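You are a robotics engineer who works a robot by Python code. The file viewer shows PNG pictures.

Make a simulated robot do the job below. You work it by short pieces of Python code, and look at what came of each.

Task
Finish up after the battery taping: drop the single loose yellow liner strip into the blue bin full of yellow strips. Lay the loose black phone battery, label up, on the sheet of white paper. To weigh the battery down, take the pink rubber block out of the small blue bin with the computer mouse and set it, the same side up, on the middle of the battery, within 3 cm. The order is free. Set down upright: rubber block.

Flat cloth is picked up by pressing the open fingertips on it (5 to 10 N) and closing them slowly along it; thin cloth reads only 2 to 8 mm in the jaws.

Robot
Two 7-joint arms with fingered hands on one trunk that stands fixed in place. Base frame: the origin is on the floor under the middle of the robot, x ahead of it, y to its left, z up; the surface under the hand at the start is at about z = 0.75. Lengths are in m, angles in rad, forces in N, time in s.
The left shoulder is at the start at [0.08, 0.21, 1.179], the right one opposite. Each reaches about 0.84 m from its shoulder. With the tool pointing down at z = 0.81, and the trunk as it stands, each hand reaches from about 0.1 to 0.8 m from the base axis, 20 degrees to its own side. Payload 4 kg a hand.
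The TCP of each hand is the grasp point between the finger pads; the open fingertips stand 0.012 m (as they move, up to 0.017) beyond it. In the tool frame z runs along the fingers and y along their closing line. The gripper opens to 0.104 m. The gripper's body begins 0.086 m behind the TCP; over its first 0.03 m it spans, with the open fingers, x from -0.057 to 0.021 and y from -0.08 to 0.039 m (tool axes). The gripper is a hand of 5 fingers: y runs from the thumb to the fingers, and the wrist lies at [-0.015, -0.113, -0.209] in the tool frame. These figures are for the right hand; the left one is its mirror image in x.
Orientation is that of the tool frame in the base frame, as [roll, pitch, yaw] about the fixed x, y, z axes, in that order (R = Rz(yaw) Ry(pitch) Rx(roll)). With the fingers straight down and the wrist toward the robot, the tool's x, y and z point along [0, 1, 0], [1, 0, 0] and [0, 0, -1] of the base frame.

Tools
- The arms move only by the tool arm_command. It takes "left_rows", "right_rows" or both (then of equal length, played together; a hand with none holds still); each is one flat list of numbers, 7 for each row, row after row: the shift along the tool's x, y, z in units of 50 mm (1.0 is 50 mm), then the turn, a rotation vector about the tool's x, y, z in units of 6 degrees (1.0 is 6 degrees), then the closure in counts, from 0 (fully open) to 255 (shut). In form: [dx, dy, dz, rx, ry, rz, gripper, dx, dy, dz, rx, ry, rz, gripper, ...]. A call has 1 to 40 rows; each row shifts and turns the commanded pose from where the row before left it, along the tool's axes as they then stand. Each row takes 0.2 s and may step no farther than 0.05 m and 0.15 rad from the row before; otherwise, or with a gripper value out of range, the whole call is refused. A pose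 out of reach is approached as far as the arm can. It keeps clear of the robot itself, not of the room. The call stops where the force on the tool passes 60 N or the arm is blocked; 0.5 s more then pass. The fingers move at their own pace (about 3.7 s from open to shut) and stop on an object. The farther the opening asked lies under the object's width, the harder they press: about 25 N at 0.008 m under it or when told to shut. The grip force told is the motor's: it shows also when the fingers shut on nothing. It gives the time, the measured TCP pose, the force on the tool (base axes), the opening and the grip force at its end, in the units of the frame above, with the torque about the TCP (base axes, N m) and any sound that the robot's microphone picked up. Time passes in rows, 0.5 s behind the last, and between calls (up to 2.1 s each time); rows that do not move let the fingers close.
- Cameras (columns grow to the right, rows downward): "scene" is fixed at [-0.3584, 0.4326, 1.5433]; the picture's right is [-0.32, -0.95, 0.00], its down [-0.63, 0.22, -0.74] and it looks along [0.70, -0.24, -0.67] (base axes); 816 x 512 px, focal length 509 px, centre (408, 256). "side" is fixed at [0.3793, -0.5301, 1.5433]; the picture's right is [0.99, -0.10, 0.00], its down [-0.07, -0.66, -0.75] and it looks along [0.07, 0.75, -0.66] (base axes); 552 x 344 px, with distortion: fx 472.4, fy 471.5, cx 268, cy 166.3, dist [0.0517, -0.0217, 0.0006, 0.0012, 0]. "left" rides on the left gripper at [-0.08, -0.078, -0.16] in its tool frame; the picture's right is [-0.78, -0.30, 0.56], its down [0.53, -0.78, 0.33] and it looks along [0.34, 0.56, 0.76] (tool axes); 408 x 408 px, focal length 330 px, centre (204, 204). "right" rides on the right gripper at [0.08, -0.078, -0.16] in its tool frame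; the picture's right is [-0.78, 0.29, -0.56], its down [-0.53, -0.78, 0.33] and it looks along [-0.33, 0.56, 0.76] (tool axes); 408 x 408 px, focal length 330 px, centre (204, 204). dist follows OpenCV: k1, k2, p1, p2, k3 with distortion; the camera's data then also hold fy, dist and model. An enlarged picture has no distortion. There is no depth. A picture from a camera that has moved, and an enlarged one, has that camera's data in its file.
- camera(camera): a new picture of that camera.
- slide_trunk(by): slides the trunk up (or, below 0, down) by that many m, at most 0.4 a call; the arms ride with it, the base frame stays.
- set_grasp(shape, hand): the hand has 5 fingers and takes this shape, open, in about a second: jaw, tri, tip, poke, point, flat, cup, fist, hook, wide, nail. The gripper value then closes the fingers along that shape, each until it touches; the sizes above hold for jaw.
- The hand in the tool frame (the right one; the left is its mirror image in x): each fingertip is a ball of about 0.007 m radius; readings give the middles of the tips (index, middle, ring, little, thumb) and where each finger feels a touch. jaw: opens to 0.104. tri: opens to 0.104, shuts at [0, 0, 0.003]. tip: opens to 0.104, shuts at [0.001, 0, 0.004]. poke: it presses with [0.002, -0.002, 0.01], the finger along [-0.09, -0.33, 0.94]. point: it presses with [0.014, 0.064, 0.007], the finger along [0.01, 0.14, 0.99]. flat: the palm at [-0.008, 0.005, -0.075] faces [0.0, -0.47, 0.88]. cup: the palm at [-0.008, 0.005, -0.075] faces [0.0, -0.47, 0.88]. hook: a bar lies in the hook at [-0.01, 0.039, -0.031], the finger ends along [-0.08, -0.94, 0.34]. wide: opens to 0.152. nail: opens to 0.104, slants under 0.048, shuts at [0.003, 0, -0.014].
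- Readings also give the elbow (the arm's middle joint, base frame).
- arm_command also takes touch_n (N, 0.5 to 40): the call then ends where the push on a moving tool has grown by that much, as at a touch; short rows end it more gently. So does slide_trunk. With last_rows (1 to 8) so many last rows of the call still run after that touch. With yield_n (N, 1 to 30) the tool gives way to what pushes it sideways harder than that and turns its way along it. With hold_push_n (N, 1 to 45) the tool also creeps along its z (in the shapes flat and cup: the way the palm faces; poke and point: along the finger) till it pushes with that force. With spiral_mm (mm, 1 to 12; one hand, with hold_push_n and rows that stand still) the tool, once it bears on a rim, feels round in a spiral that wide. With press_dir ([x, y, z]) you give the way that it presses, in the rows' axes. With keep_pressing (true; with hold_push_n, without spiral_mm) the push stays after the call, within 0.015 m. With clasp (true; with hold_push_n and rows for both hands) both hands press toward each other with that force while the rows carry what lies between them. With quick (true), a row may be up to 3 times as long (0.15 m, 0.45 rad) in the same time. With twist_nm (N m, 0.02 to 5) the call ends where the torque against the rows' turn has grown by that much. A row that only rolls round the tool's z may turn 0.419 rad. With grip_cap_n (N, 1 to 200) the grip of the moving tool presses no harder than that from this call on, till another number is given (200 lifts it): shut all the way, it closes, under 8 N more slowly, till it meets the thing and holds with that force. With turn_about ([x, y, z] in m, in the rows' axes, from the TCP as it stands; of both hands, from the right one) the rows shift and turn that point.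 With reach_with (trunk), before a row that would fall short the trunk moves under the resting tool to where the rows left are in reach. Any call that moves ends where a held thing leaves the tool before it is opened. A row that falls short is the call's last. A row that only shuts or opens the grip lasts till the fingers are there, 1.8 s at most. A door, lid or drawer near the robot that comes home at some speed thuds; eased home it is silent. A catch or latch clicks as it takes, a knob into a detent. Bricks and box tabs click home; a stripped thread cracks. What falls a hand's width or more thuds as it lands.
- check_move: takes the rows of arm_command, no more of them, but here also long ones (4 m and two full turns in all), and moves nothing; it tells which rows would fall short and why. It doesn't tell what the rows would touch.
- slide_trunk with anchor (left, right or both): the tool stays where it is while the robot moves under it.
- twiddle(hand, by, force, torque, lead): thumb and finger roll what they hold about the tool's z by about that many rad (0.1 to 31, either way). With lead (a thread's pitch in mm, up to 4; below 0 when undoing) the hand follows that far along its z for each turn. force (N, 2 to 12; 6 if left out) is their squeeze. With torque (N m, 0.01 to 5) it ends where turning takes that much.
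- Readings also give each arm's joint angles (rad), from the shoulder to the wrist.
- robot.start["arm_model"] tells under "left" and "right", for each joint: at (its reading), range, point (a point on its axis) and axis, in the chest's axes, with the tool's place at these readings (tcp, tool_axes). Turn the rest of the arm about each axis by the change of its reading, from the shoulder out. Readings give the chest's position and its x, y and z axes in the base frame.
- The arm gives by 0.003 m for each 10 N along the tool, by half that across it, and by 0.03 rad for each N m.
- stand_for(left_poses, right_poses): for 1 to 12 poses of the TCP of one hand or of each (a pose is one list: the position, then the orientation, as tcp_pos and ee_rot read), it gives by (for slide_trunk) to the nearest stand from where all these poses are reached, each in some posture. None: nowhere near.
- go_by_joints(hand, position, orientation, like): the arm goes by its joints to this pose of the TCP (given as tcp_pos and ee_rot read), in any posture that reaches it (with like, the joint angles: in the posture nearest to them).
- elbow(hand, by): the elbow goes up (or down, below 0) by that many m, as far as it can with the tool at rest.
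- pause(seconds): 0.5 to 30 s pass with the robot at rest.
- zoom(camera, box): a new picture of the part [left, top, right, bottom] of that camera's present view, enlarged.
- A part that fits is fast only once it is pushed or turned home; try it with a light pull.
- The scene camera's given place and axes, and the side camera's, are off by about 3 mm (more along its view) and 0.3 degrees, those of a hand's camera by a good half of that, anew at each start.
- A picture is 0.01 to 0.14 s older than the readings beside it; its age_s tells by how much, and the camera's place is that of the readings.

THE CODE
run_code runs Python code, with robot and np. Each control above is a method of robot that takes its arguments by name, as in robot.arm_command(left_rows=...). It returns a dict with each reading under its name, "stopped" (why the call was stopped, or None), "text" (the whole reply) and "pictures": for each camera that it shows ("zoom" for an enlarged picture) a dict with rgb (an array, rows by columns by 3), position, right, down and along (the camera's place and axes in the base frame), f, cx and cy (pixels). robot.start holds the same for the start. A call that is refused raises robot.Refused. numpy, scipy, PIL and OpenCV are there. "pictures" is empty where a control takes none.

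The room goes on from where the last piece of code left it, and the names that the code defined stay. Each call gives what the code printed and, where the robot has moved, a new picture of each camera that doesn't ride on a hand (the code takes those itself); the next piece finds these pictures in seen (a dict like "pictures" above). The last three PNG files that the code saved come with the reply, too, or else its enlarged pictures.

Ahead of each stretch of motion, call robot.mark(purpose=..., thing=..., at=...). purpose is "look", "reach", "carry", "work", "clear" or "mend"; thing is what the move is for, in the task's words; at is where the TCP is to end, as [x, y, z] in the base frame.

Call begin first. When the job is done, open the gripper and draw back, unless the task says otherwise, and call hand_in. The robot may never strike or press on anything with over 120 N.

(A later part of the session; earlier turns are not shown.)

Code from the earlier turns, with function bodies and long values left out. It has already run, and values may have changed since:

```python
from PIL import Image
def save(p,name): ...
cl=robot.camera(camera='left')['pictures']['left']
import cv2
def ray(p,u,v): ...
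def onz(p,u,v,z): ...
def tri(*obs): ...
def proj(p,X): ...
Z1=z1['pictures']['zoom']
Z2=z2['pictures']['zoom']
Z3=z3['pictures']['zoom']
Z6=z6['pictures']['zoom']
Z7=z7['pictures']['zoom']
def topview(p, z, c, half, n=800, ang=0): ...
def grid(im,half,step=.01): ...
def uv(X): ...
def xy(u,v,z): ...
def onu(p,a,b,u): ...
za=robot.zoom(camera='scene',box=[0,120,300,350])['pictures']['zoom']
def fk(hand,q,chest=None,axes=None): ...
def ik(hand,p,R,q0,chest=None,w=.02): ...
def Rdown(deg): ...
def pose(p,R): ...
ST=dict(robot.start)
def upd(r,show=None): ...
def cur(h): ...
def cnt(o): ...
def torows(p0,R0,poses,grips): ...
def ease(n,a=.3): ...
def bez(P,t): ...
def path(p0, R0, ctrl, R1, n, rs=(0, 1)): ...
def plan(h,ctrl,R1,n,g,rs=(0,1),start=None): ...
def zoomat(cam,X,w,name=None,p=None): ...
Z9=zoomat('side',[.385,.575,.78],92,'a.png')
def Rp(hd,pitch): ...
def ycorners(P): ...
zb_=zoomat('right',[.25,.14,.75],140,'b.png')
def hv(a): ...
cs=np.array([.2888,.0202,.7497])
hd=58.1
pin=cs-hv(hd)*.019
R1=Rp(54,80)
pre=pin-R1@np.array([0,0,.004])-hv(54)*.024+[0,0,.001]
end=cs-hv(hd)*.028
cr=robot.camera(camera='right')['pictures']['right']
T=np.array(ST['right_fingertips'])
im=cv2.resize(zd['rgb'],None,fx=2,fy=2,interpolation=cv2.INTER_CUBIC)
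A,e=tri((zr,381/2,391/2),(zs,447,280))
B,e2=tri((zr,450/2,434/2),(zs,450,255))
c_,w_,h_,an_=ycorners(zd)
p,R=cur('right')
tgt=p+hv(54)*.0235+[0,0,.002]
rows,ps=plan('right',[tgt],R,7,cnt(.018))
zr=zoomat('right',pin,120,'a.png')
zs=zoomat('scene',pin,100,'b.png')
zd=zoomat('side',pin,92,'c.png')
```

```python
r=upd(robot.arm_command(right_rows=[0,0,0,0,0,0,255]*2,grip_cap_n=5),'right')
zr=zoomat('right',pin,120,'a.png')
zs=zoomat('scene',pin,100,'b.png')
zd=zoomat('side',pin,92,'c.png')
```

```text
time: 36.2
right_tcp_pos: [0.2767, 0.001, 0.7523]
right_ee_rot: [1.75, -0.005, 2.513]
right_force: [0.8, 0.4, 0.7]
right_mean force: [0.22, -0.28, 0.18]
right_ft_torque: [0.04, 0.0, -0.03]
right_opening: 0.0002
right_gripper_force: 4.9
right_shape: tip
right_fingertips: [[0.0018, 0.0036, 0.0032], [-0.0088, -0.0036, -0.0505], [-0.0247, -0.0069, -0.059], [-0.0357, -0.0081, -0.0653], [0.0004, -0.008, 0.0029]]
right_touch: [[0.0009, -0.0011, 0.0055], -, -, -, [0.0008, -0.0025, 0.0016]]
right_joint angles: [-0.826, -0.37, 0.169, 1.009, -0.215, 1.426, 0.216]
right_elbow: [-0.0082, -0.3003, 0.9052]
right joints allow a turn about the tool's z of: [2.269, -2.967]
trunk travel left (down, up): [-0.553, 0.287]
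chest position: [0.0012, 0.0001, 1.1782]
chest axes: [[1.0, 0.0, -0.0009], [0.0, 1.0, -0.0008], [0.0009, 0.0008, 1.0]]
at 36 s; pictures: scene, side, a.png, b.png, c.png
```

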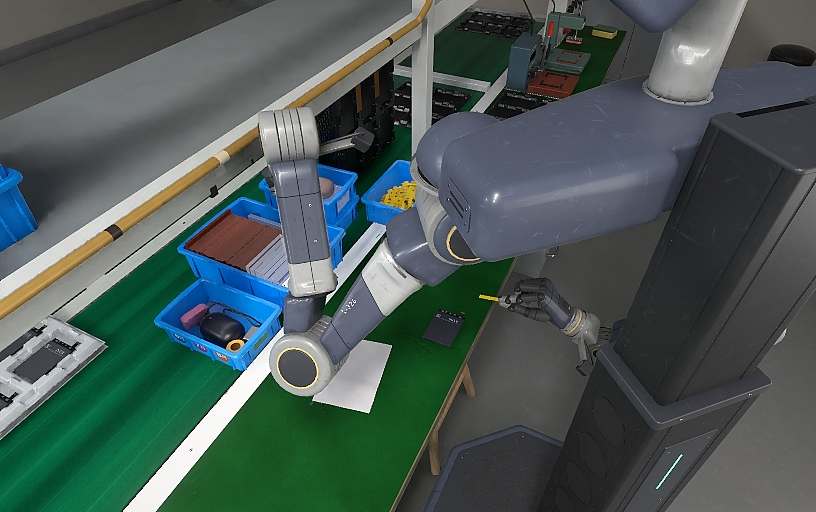

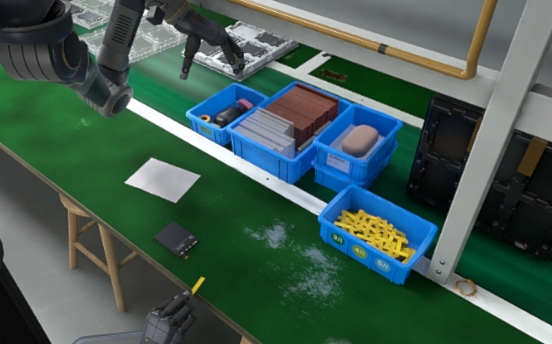

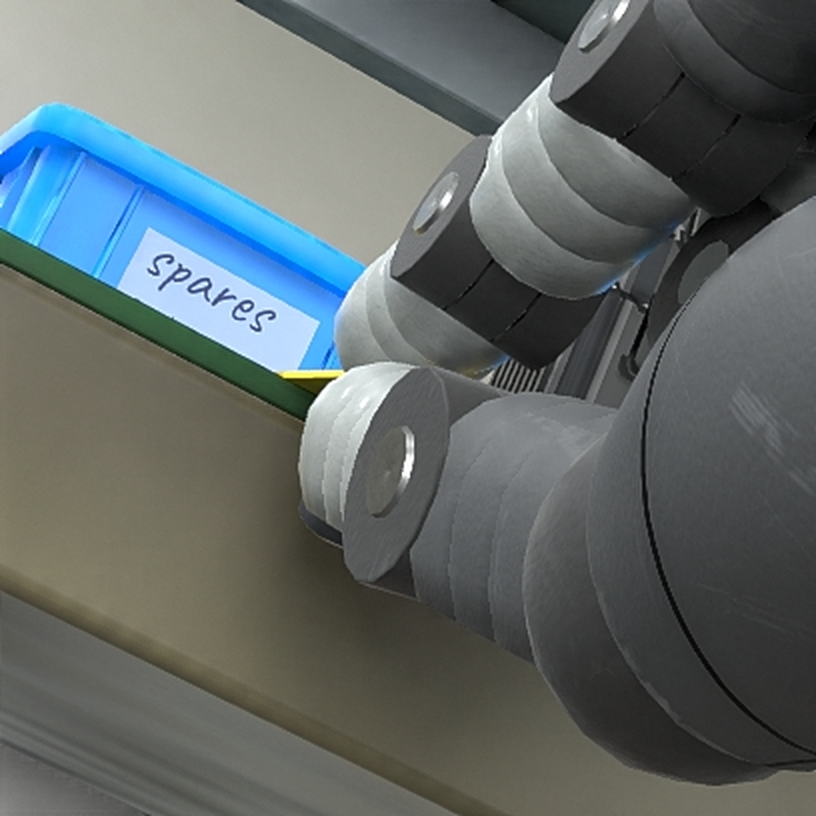

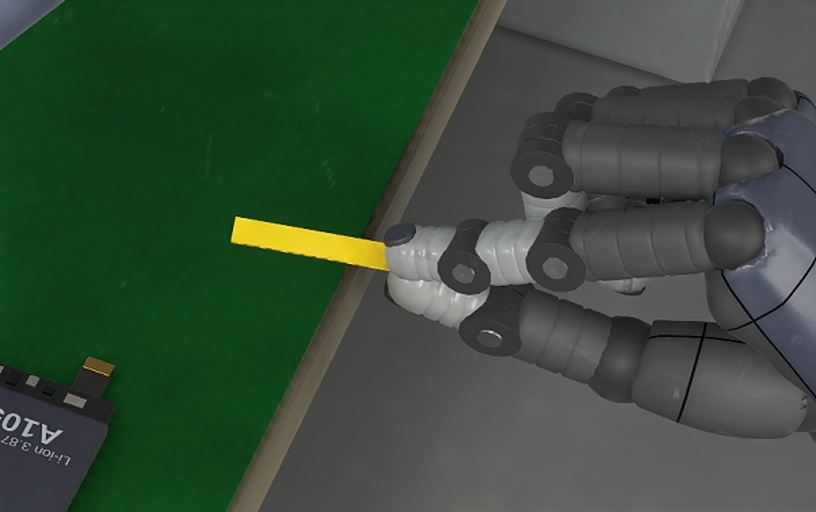

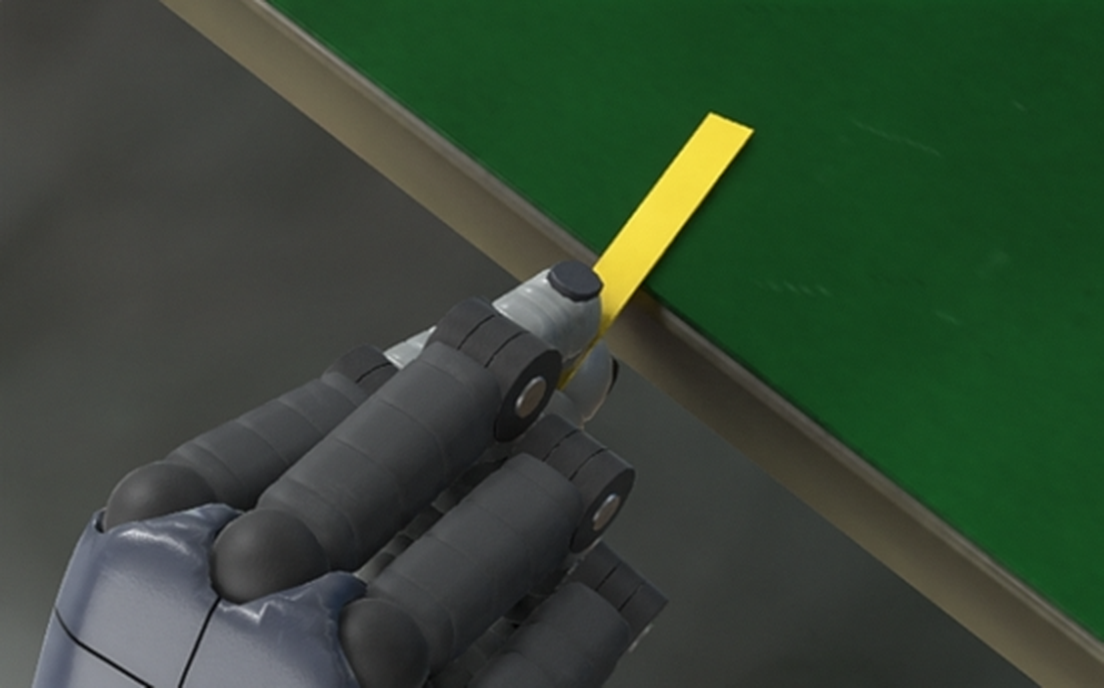

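```python
cr0=robot.start['pictures']['right']
zy=zoomat('side',[.665,.095,.79],150)
ims=[]
for z in (.77,.785):
    ims.append(np.concatenate([grid(topview(P,z,(.664,.095),.12,n=500,ang=np.radians(45)),.12,.02) for P in (cr0,zy)],1))
Image.fromarray(np.concatenate(ims,0)).save('a.png')
p,R=cur('right')
R2=Rp(32,22)
drop=np.array([.652,.09,.842])
rows,ps=plan('right',[p+[0,0,.16],p+[.12,.03,.16],drop+[-.03,-.01,.12],drop],R2,22,255,rs=(.04,.9))
print(robot.check_move(right_rows=rows)['text'])
q=np.array(ST['right_joint angles'])
for i,(P,RR) in enumerate(ps):
    q,e_,r_=ik('right',P,RR,q);J=fk('right',q)[2]
    if i%2==1: print(i,'tcp',uv(P),'tip',uv(P+RR@[0,0,.05])[[0,2]],'cam',uv(P+RR@[.08,-.078,-.16])[[0,2]],'wr',uv(J[5])[[0,2]],'el',uv(J[3])[[0,2]],q[3:].round(2))
```

```text
max step 0.029446380104065542 0.09043821802933318
every row is in reach
right fingertips at the last pose, as now bent (base frame): [[0.654, 0.095, 0.841], [0.636, 0.071, 0.888], [0.64, 0.054, 0.896], [0.643, 0.043, 0.901], [0.646, 0.088, 0.838]]
1 tcp [ 0.1967 -0.1951  0.7662] tip [0.2453 0.7573] cam [0.0149 0.7184] wr [-0.0243  0.6917] el [-0.2277  0.9101] [ 1.09 -0.21  1.38  0.23]
3 tcp [ 0.2018 -0.1982  0.804 ] tip [0.25   0.7929] cam [0.0189 0.7644] wr [-0.0231  0.7395] el [-0.2558  0.9262] [ 1.34 -0.2   1.19  0.25]
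5 tcp [ 0.2234 -0.2114  0.8514] tip [0.2704 0.8352] cam [0.0395 0.8316] wr [-0.0087  0.8112] el [-0.2767  0.941 ] [ 1.64 -0.21  0.86  0.32]
7 tcp [ 0.2635 -0.2362  0.8859] tip [0.3079 0.863 ] cam [0.0821 0.8935] wr [0.0265 0.8803] el [-0.2668  0.9343] [ 1.86 -0.26  0.45  0.45]
9 tcp [ 0.3107 -0.2655  0.9052] tip [0.3507 0.8753] cam [0.1374 0.9428] wr [0.0749 0.9389] el [-0.2251  0.9184] [ 1.96 -0.24 -0.    0.57]
11 tcp [ 0.36   -0.2962  0.9147] tip [0.3944 0.8785] cam [0.2006 0.9811] wr [0.1329 0.9878] el [-0.1518  0.8926] [ 1.93  0.29 -0.42  0.04]
13 tcp [ 0.4099 -0.3274  0.9162] tip [0.438  0.8749] cam [0.2682 1.0069] wr [0.1977 1.0242] el [-0.0115  0.8965] [ 1.78  0.32 -0.87 -0.63]
15 tcp [ 0.4592 -0.3581  0.9076] tip [0.4815 0.863 ] cam [0.3353 1.0163] wr [0.2638 1.0427] el [0.0675 0.9336] [ 1.54  0.07 -0.95 -0.66]
17 tcp [ 0.5006 -0.3835  0.8845] tip [0.5189 0.8381] cam [0.3895 1.0035] wr [0.3181 1.0358] el [0.1092 0.9619] [ 1.27 -0.07 -0.88 -0.66]
19 tcp [ 0.5207 -0.3953  0.8548] tip [0.5389 0.8085] cam [0.4098 0.9739] wr [0.3384 1.0063] el [0.1178 0.967 ] [ 1.09 -0.04 -0.76 -0.71]
21 tcp [ 0.5247 -0.3974  0.842 ] tip [0.5429 0.7956] cam [0.4138 0.9611] wr [0.3424 0.9935] el [0.1181 0.9667] [ 1.04 -0.02 -0.72 -0.73]
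at 36 s; pictures: scene, side, a.png
```

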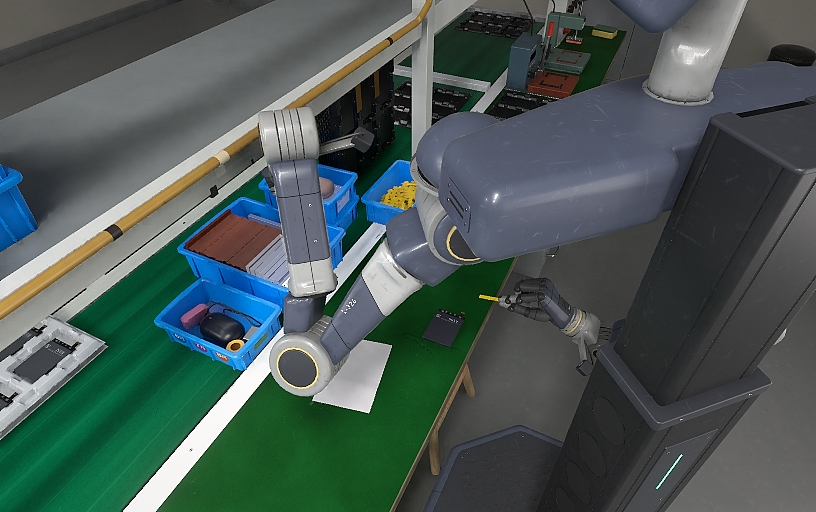

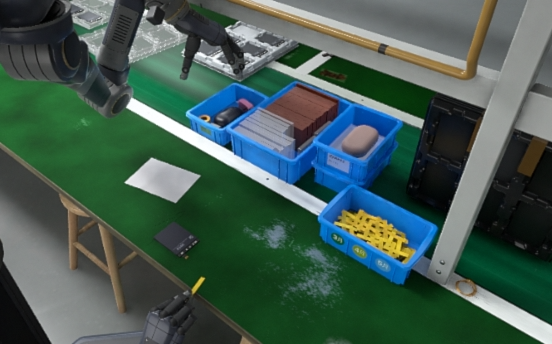

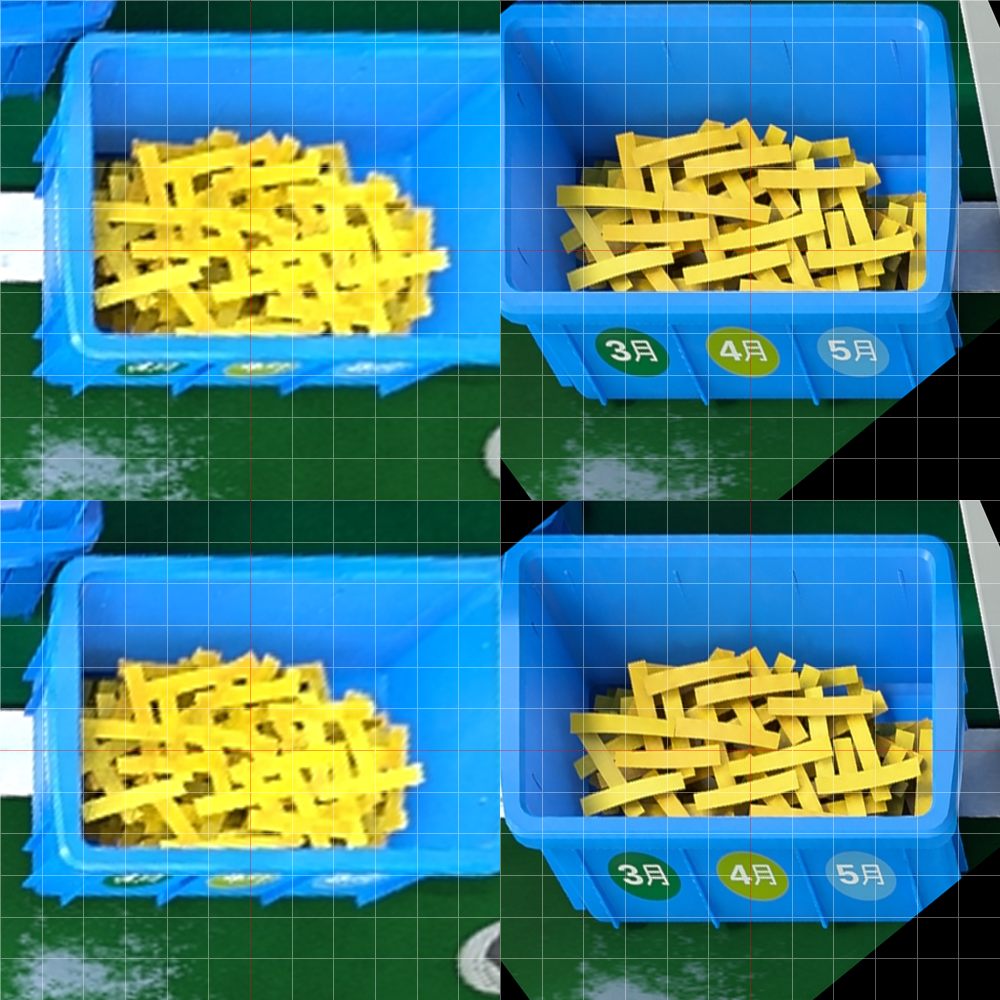

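```python
drop=np.array([.655,.093,.84])
robot.mark(purpose='carry',thing='loose yellow liner strip',at=list(map(float,drop)))
rows,ps=plan('right',[p+[0,0,.15],p+[.12,.03,.15],drop+[-.03,-.01,.11],drop],R2,22,255,rs=(.04,.9))
r=upd(robot.arm_command(right_rows=rows),'right')
cr=robot.camera(camera='right')['pictures']['right']
Image.fromarray(cr['rgb']).resize((816,816),Image.LANCZOS).save('a.png')
zd=zoomat('side',cur('right')[0]-[0,0,.03],170,'b.png')
```

```text
max step 0.028973043902680625 0.09043821802933318
time: 41.6
right_tcp_pos: [0.6545, 0.0932, 0.8394]
right_ee_rot: [2.755, 0.002, 2.129]
right_force: [0.0, 0.1, 0.2]
right_ft_torque: [0.0, -0.01, 0.01]
right_opening: 0.0002
right_gripper_force: 4.7
right_shape: tip
right_fingertips: [[0.001, 0.0062, 0.0051], [-0.0092, -0.003, -0.0574], [-0.0248, -0.0043, -0.0634], [-0.0363, -0.0057, -0.0685], [0.0013, -0.005, 0.0034]]
right_touch: [[0.0015, 0.0008, 0.0038], -, -, -, [0.0, 0.0012, 0.0041]]
right_joint angles: [-0.904, 0.874, 1.054, 1.033, -0.052, -0.71, -0.819]
right_elbow: [0.2056, -0.0221, 0.9812]
right joints allow a turn about the tool's z of: [0.524, -1.222]
trunk travel left (down, up): [-0.553, 0.287]
chest position: [0.0036, 0.0006, 1.178]
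chest axes: [[1.0, 0.0, -0.0021], [0.0, 1.0, -0.0016], [0.0021, 0.0016, 1.0]]
at 42 s; pictures: scene, side, a.png, b.png
```

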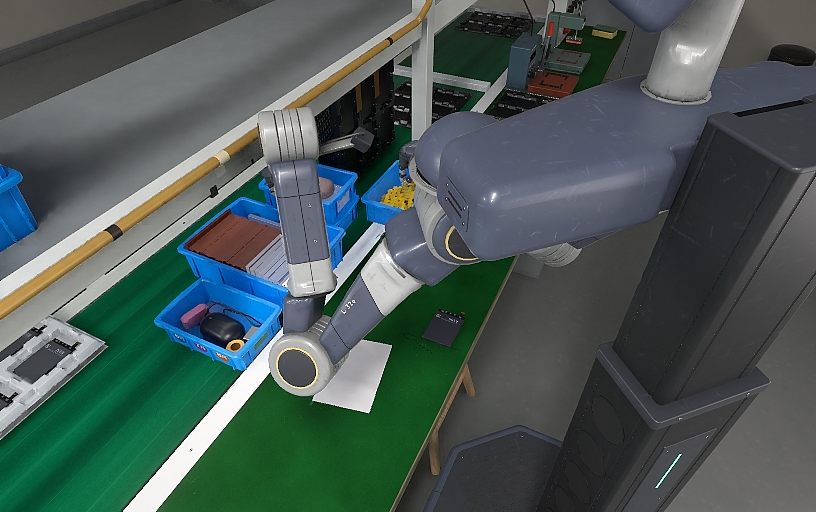

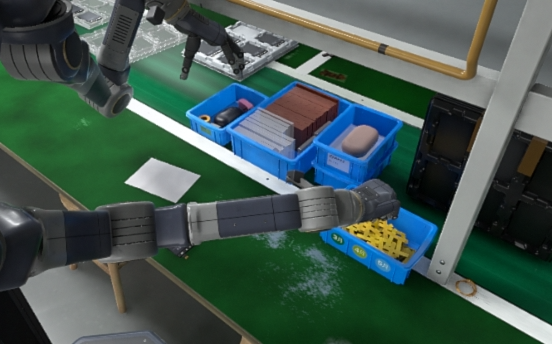

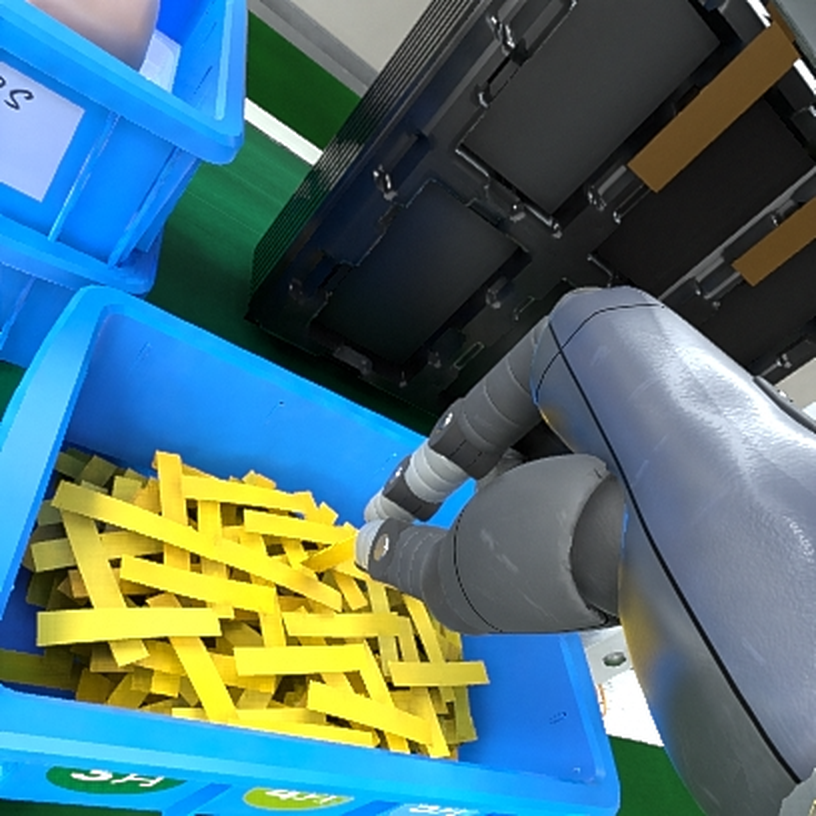

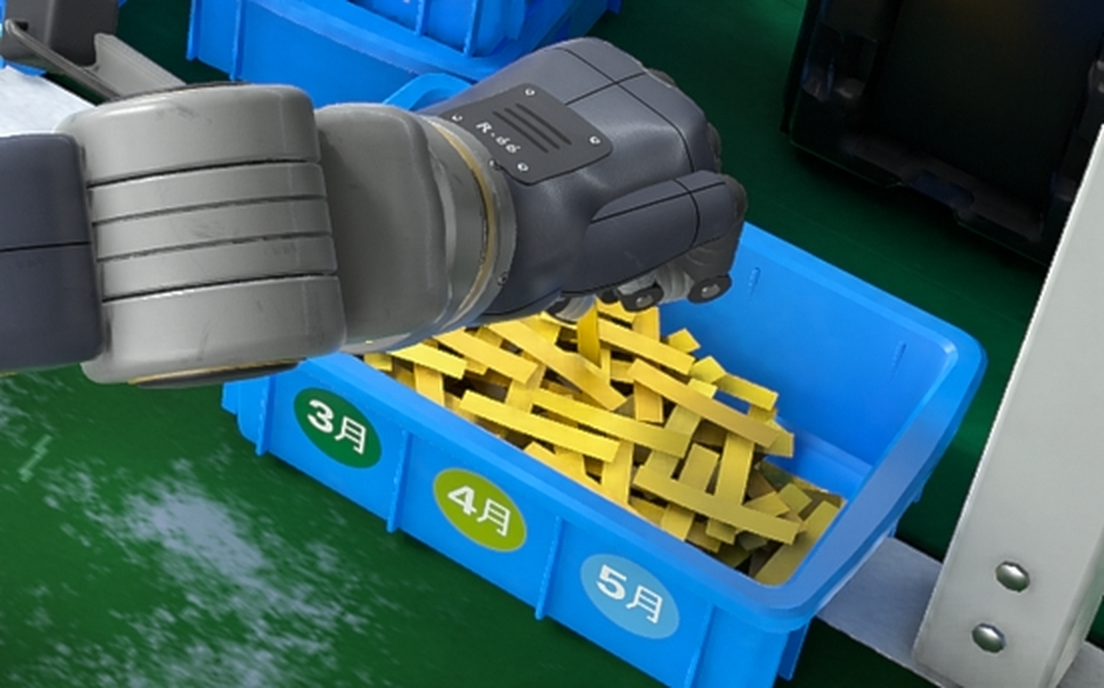

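```python
robot.mark(purpose='clear',thing='loose yellow liner strip',at=list(map(float,cur('right')[0])))
r=upd(robot.arm_command(right_rows=[0,0,0,0,0,0,cnt(.04)]),'right')
cr2=robot.camera(camera='right')['pictures']['right']
Image.fromarray(cr2['rgb']).resize((816,816),Image.LANCZOS).save('a.png')
zd=zoomat('side',cur('right')[0]-[0,0,.03],170,'b.png')
c=(.249,.149);a=np.radians(45)
Image.fromarray(np.concatenate([grid(topview(P,.7535,c,.06,n=600,ang=a),.06) for P in (Z1,Z3,zb_)],1)).save('c.png')
```

```text
time: 43.5
right_tcp_pos: [0.6543, 0.0933, 0.8394]
right_ee_rot: [2.755, 0.002, 2.129]
right_force: [0.1, 0.4, 0.8]
right_mean force: [-0.15, -0.1, -0.08]
right_ft_torque: [0.02, 0.03, 0.01]
right_opening: 0.0392
right_gripper_force: 0.1
right_shape: tip
right_fingertips: [[-0.0002, 0.027, 0.0038], [-0.0086, -0.0043, -0.047], [-0.0239, -0.0069, -0.0552], [-0.0365, -0.0084, -0.062], [0.0, -0.0284, 0.0031]]
right_joint angles: [-0.906, 0.874, 1.056, 1.035, -0.052, -0.71, -0.819]
right_elbow: [0.2045, -0.0228, 0.9777]
right joints allow a turn about the tool's z of: [0.524, -1.222]
trunk travel left (down, up): [-0.553, 0.287]
chest position: [0.0036, 0.0006, 1.178]
chest axes: [[1.0, 0.0, -0.0021], [0.0, 1.0, -0.0016], [0.0021, 0.0016, 1.0]]
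at 43 s; pictures: scene, side, a.png, b.png, c.png
```

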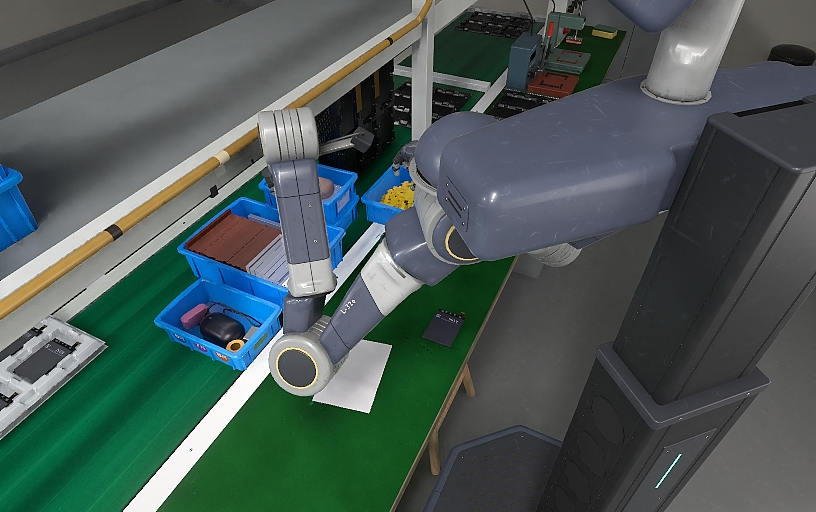

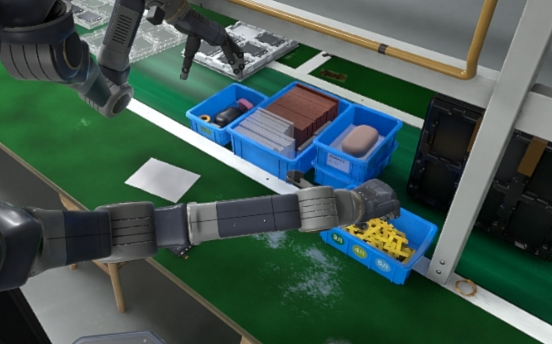

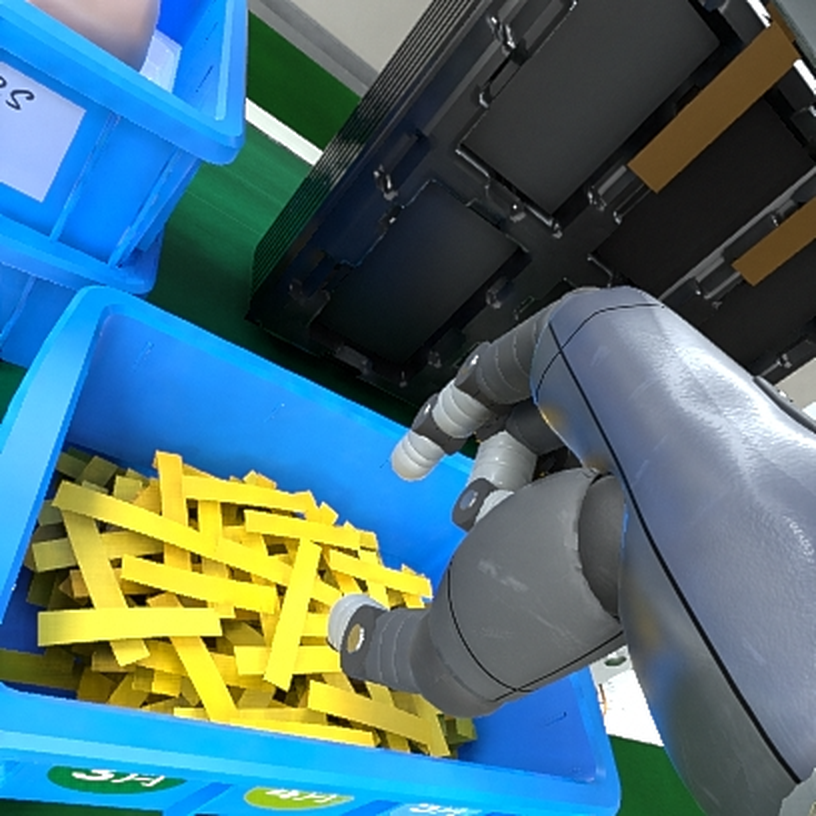

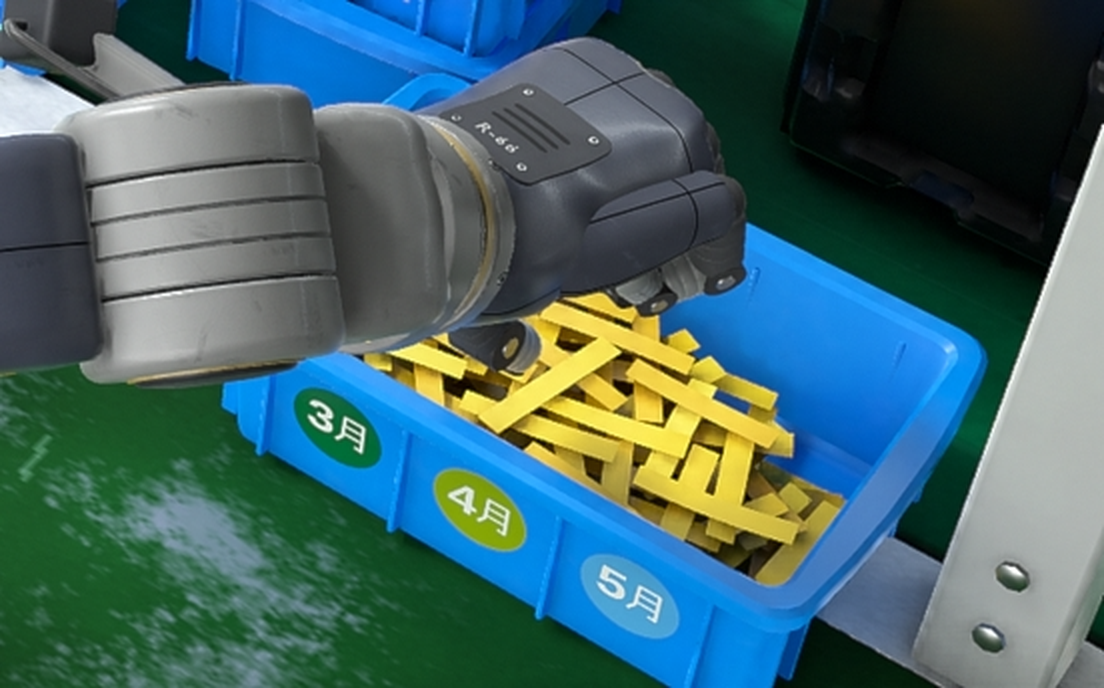

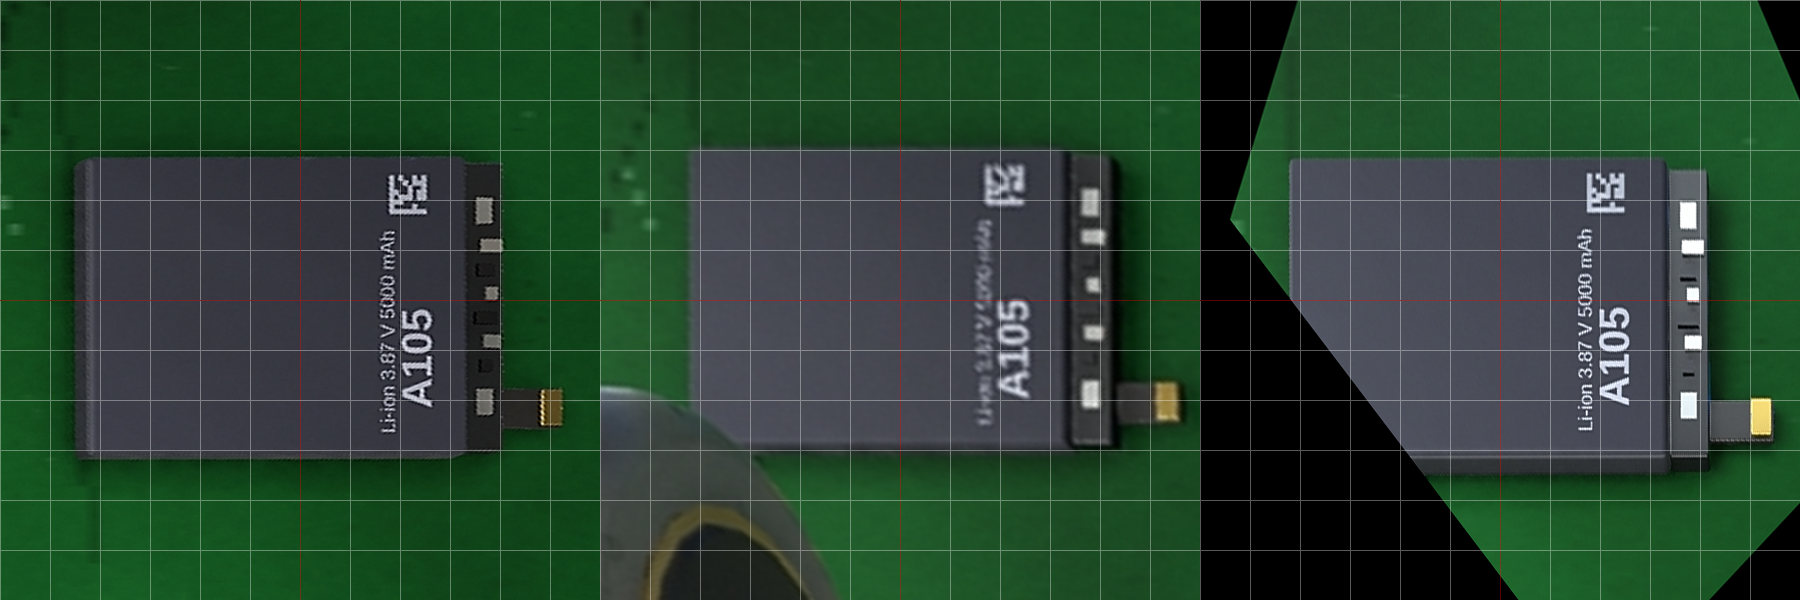

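```python
print('big bin near-left corner',*[(uv(X),e) for X,e in [tri((cl,513/2,603/2),(Z9,516/2,540/2))]])
print('big bin near-right corner',*[(uv(X),e) for X,e in [tri((cl,620/2,268/2),(za,1533/2,490/2))]])
print('big bin far-left corner',*[(uv(X),e) for X,e in [tri((Z7,303/2,299/2),(za,793/2,570/2))]])
print('red far-left top',*[(uv(X),e) for X,e in [tri((Z7,308/2,306/2),(za,826/2,553/2))]])
print('plate top-left',*[(uv(X),e) for X,e in [tri((Z9,902/2,289/2),(Z2,517,28),(cl,360/2,524/2))]])
print('wheel',*[(uv(X),e) for X,e in [tri((Z9,613/2,302/2),(Z6,515,286))]])
print('cable top',*[(uv(X),e) for X,e in [tri((Z9,765/2,310/2),(Z6,580,137))]])
print('wall marks',*[(uv(X),e) for X,e in [tri((Z9,684/2,80/2),(Z6,102,240)),tri((Z9,904/2,177/2),(Z6,364,2))]])
print('floor corner',uv(onz(Z6,517,98,.743)),uv(onz(Z9,615/2,216/2,.743)),uv(onz(Z6,517,98,.749)),uv(onz(Z9,615/2,216/2,.749)))
print('bin foot',*[(uv(X),e) for X,e in [tri((Z9,152/2,597/2),(Z2,549,436))]])
bat=np.array([.2475,.149,.753]);paper=np.array([.2065,.3475,.7497])
p,R=cur('right')
g0=bat+[0,0,.008]
r1,ps1=plan('right',[p+[-.03,0,.07],g0+[0,0,.16],g0],Rdown(45),18,80)
for hd_ in (45,57):
    r2,ps2=plan('right',[g0+[0,0,.04],paper+[0,0,.05],paper+[0,0,.012]],Rdown(hd_),14,80,start=ps1[-1])
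    print(robot.check_move(right_rows=r1+r2)['text'])
```

```text
big bin near-left corner (array([0.5629, 0.0374, 0.8374]), [0.0008, 0.0008])
big bin near-right corner (array([ 0.5714, -0.1759,  0.8219]), [0.0008, 0.0008])
big bin far-left corner (array([0.8525, 0.041 , 0.8318]), [0.0013, 0.0013])
red far-left top (array([0.8425, 0.0277, 0.8352]), [0.0005, 0.0005])
plate top-left (array([0.6793, 0.0294, 0.8414]), [0.0012, 0.0027, 0.0019])
wheel (array([0.6954, 0.1345, 0.7835]), [0.002, 0.002])
cable top (array([0.7098, 0.1003, 0.787 ]), [0.0034, 0.0034])
wall marks (array([0.7603, 0.169 , 0.7994]), [0.0019, 0.0019]) (array([0.7607, 0.0994, 0.7998]), [0.0021, 0.0021])
floor corner [0.7628 0.0727 0.743 ] [0.7702 0.2028 0.743 ] [0.7575 0.0763 0.749 ] [0.7636 0.1965 0.749 ]
bin foot (array([0.5719, 0.1671, 0.7534]), [0.0021, 0.0021])
max step 0.03429640932564349 0.03179273995017483
max step 0.02031137406777919 1.74152348072248e-18
every row is in reach
right fingertips at the last pose, as now bent (base frame): [[0.225, 0.367, 0.76], [0.21, 0.338, 0.811], [0.219, 0.325, 0.819], [0.226, 0.316, 0.826], [0.186, 0.328, 0.761]]
max step 0.020311374067779192 0.019131099738930624
every row is in reach
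right fingertips at the last pose, as now bent (base frame): [[0.221, 0.37, 0.76], [0.211, 0.339, 0.811], [0.223, 0.328, 0.819], [0.232, 0.321, 0.826], [0.191, 0.324, 0.761]]
at 43 s; pictures: scene, side
```

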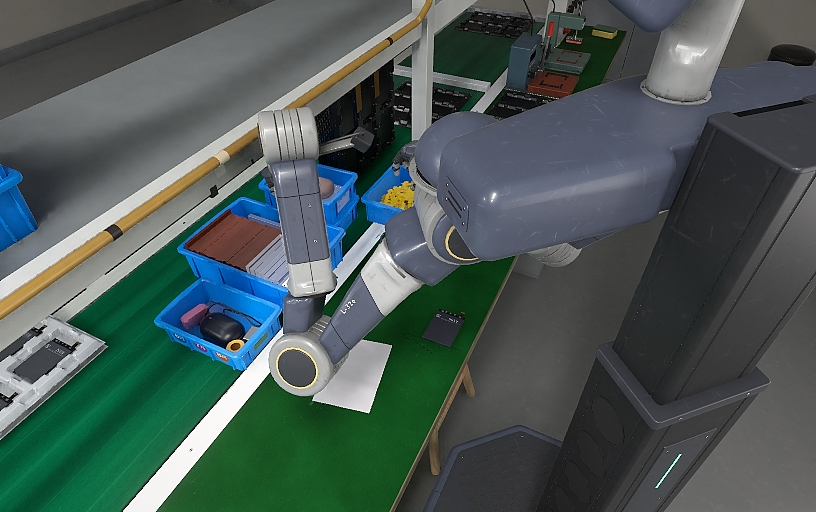

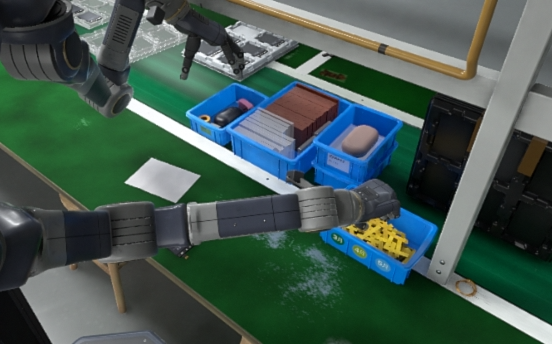

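```python
robot.mark(purpose='reach',thing='loose black phone battery',at=[.2475,.149,.76])
p,R=cur('right')
g0=np.array([.2475,.149,.805])
rows,ps=plan('right',[p+[0,0,.12],g0+[0.04,0,.12],g0],Rdown(45),17,[cnt(.04)]*3+[0]*14,rs=(0,.9))
for P,RR in ps[:8]: print(uv(P+RR@[0,-.04,.011]))
r=upd(robot.arm_command(right_rows=rows))
print(r['stopped'])
if r['stopped'] is None:
    r=upd(robot.set_grasp(shape='tri',hand='right'),'right')
cr=robot.camera(camera='right')['pictures']['right']
Image.fromarray(cr['rgb']).resize((816,816),Image.LANCZOS).save('a.png')
zr=zoomat('right',bat,200,None,cr)
Image.fromarray(grid(topview(zr,.7535,(.2475,.149),.06,n=600,ang=np.radians(45)),.06)).save('b.png')
```

```text
max step 0.0361623321310938 0.04660497068441764
[ 0.4963 -0.3891  0.8198]
[ 0.4936 -0.386   0.8357]
[ 0.4843 -0.3741  0.8561]
[ 0.4675 -0.3528  0.8734]
[ 0.4465 -0.3262  0.8849]
[ 0.4243 -0.2981  0.8915]
[ 0.4018 -0.2699  0.8943]
[ 0.3793 -0.2417  0.8942]
None
time: 48.2
right_tcp_pos: [0.2455, 0.1473, 0.806]
right_ee_rot: [3.138, 0.002, 2.359]
right_force: [0.4, -0.2, -0.8]
right_ft_torque: [0.01, 0.0, -0.01]
right_opening: 0.0958
right_gripper_force: 0.0
right_shape: tri
right_fingertips: [[0.0082, 0.0578, 0.0028], [-0.0091, 0.0514, 0.0052], [-0.0239, -0.0069, -0.0552], [-0.0365, -0.0084, -0.062], [-0.0005, -0.0595, 0.002]]
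right_joint angles: [-1.712, 0.131, 0.532, 1.864, -0.297, -1.363, 0.347]
right_elbow: [0.0651, -0.19, 0.8766]
trunk travel left (down, up): [-0.553, 0.287]
chest position: [0.0017, 0.0016, 1.1781]
chest axes: [[1.0, 0.0, -0.0012], [0.0, 1.0, -0.0014], [0.0012, 0.0014, 1.0]]
at 49 s; pictures: scene, side, a.png, b.png
```

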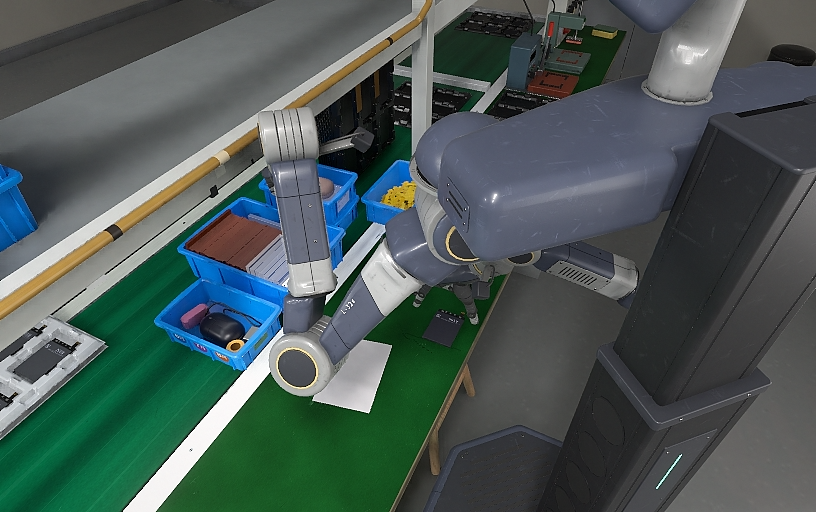

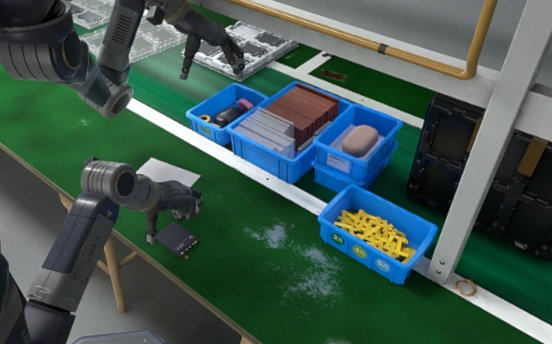

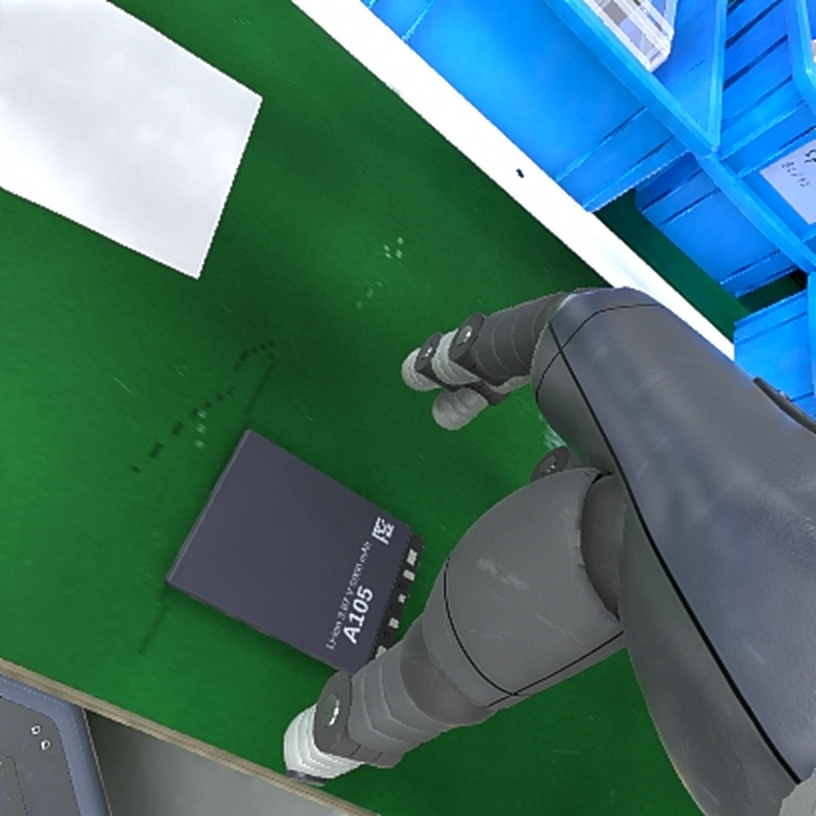

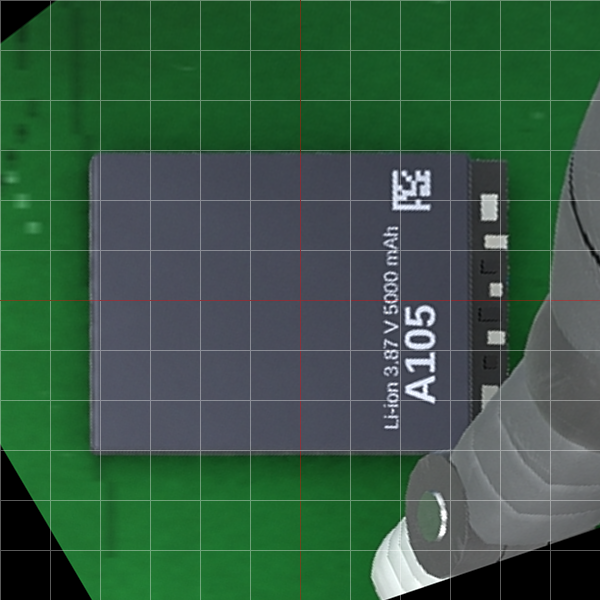

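```python
g=cnt(.077)
tgt=np.array([.2471,.1492,.7635])
rows,ps=plan('right',[tgt+[0,0,.02],tgt],Rdown(45),8,g)
r=upd(robot.arm_command(right_rows=rows,grip_cap_n=10),'right')
zr=zoomat('right',bat,240,'a.png')
zd=zoomat('side',bat+[0,0,.01],92,'b.png')
zs=zoomat('scene',bat+[0,0,.01],136,'c.png')
```

```text
max step 0.0068086573674411 0.0007960298369640147
time: 52.6
right_tcp_pos: [0.2482, 0.1516, 0.7636]
right_ee_rot: [3.14, 0.002, 2.359]
right_force: [-0.3, -0.4, -0.2]
right_ft_torque: [0.0, -0.01, -0.04]
right_opening: 0.0771
right_gripper_force: 0.1
right_shape: tri
right_fingertips: [[0.0083, 0.0464, 0.004], [-0.0087, 0.0451, 0.0039], [-0.0239, -0.0069, -0.0552], [-0.0365, -0.0084, -0.062], [-0.0002, -0.0463, 0.0037]]
right_joint angles: [-1.587, 0.075, 0.382, 1.758, -0.288, -1.229, 0.422]
right_elbow: [0.0725, -0.206, 0.8748]
right joints allow a turn about the tool's z of: [2.967, -3.84]
trunk travel left (down, up): [-0.553, 0.287]
chest position: [0.0017, 0.0016, 1.1777]
chest axes: [[1.0, 0.0, -0.0012], [0.0, 1.0, -0.0014], [0.0012, 0.0014, 1.0]]
at 53 s; pictures: scene, side, a.png, b.png, c.png
```

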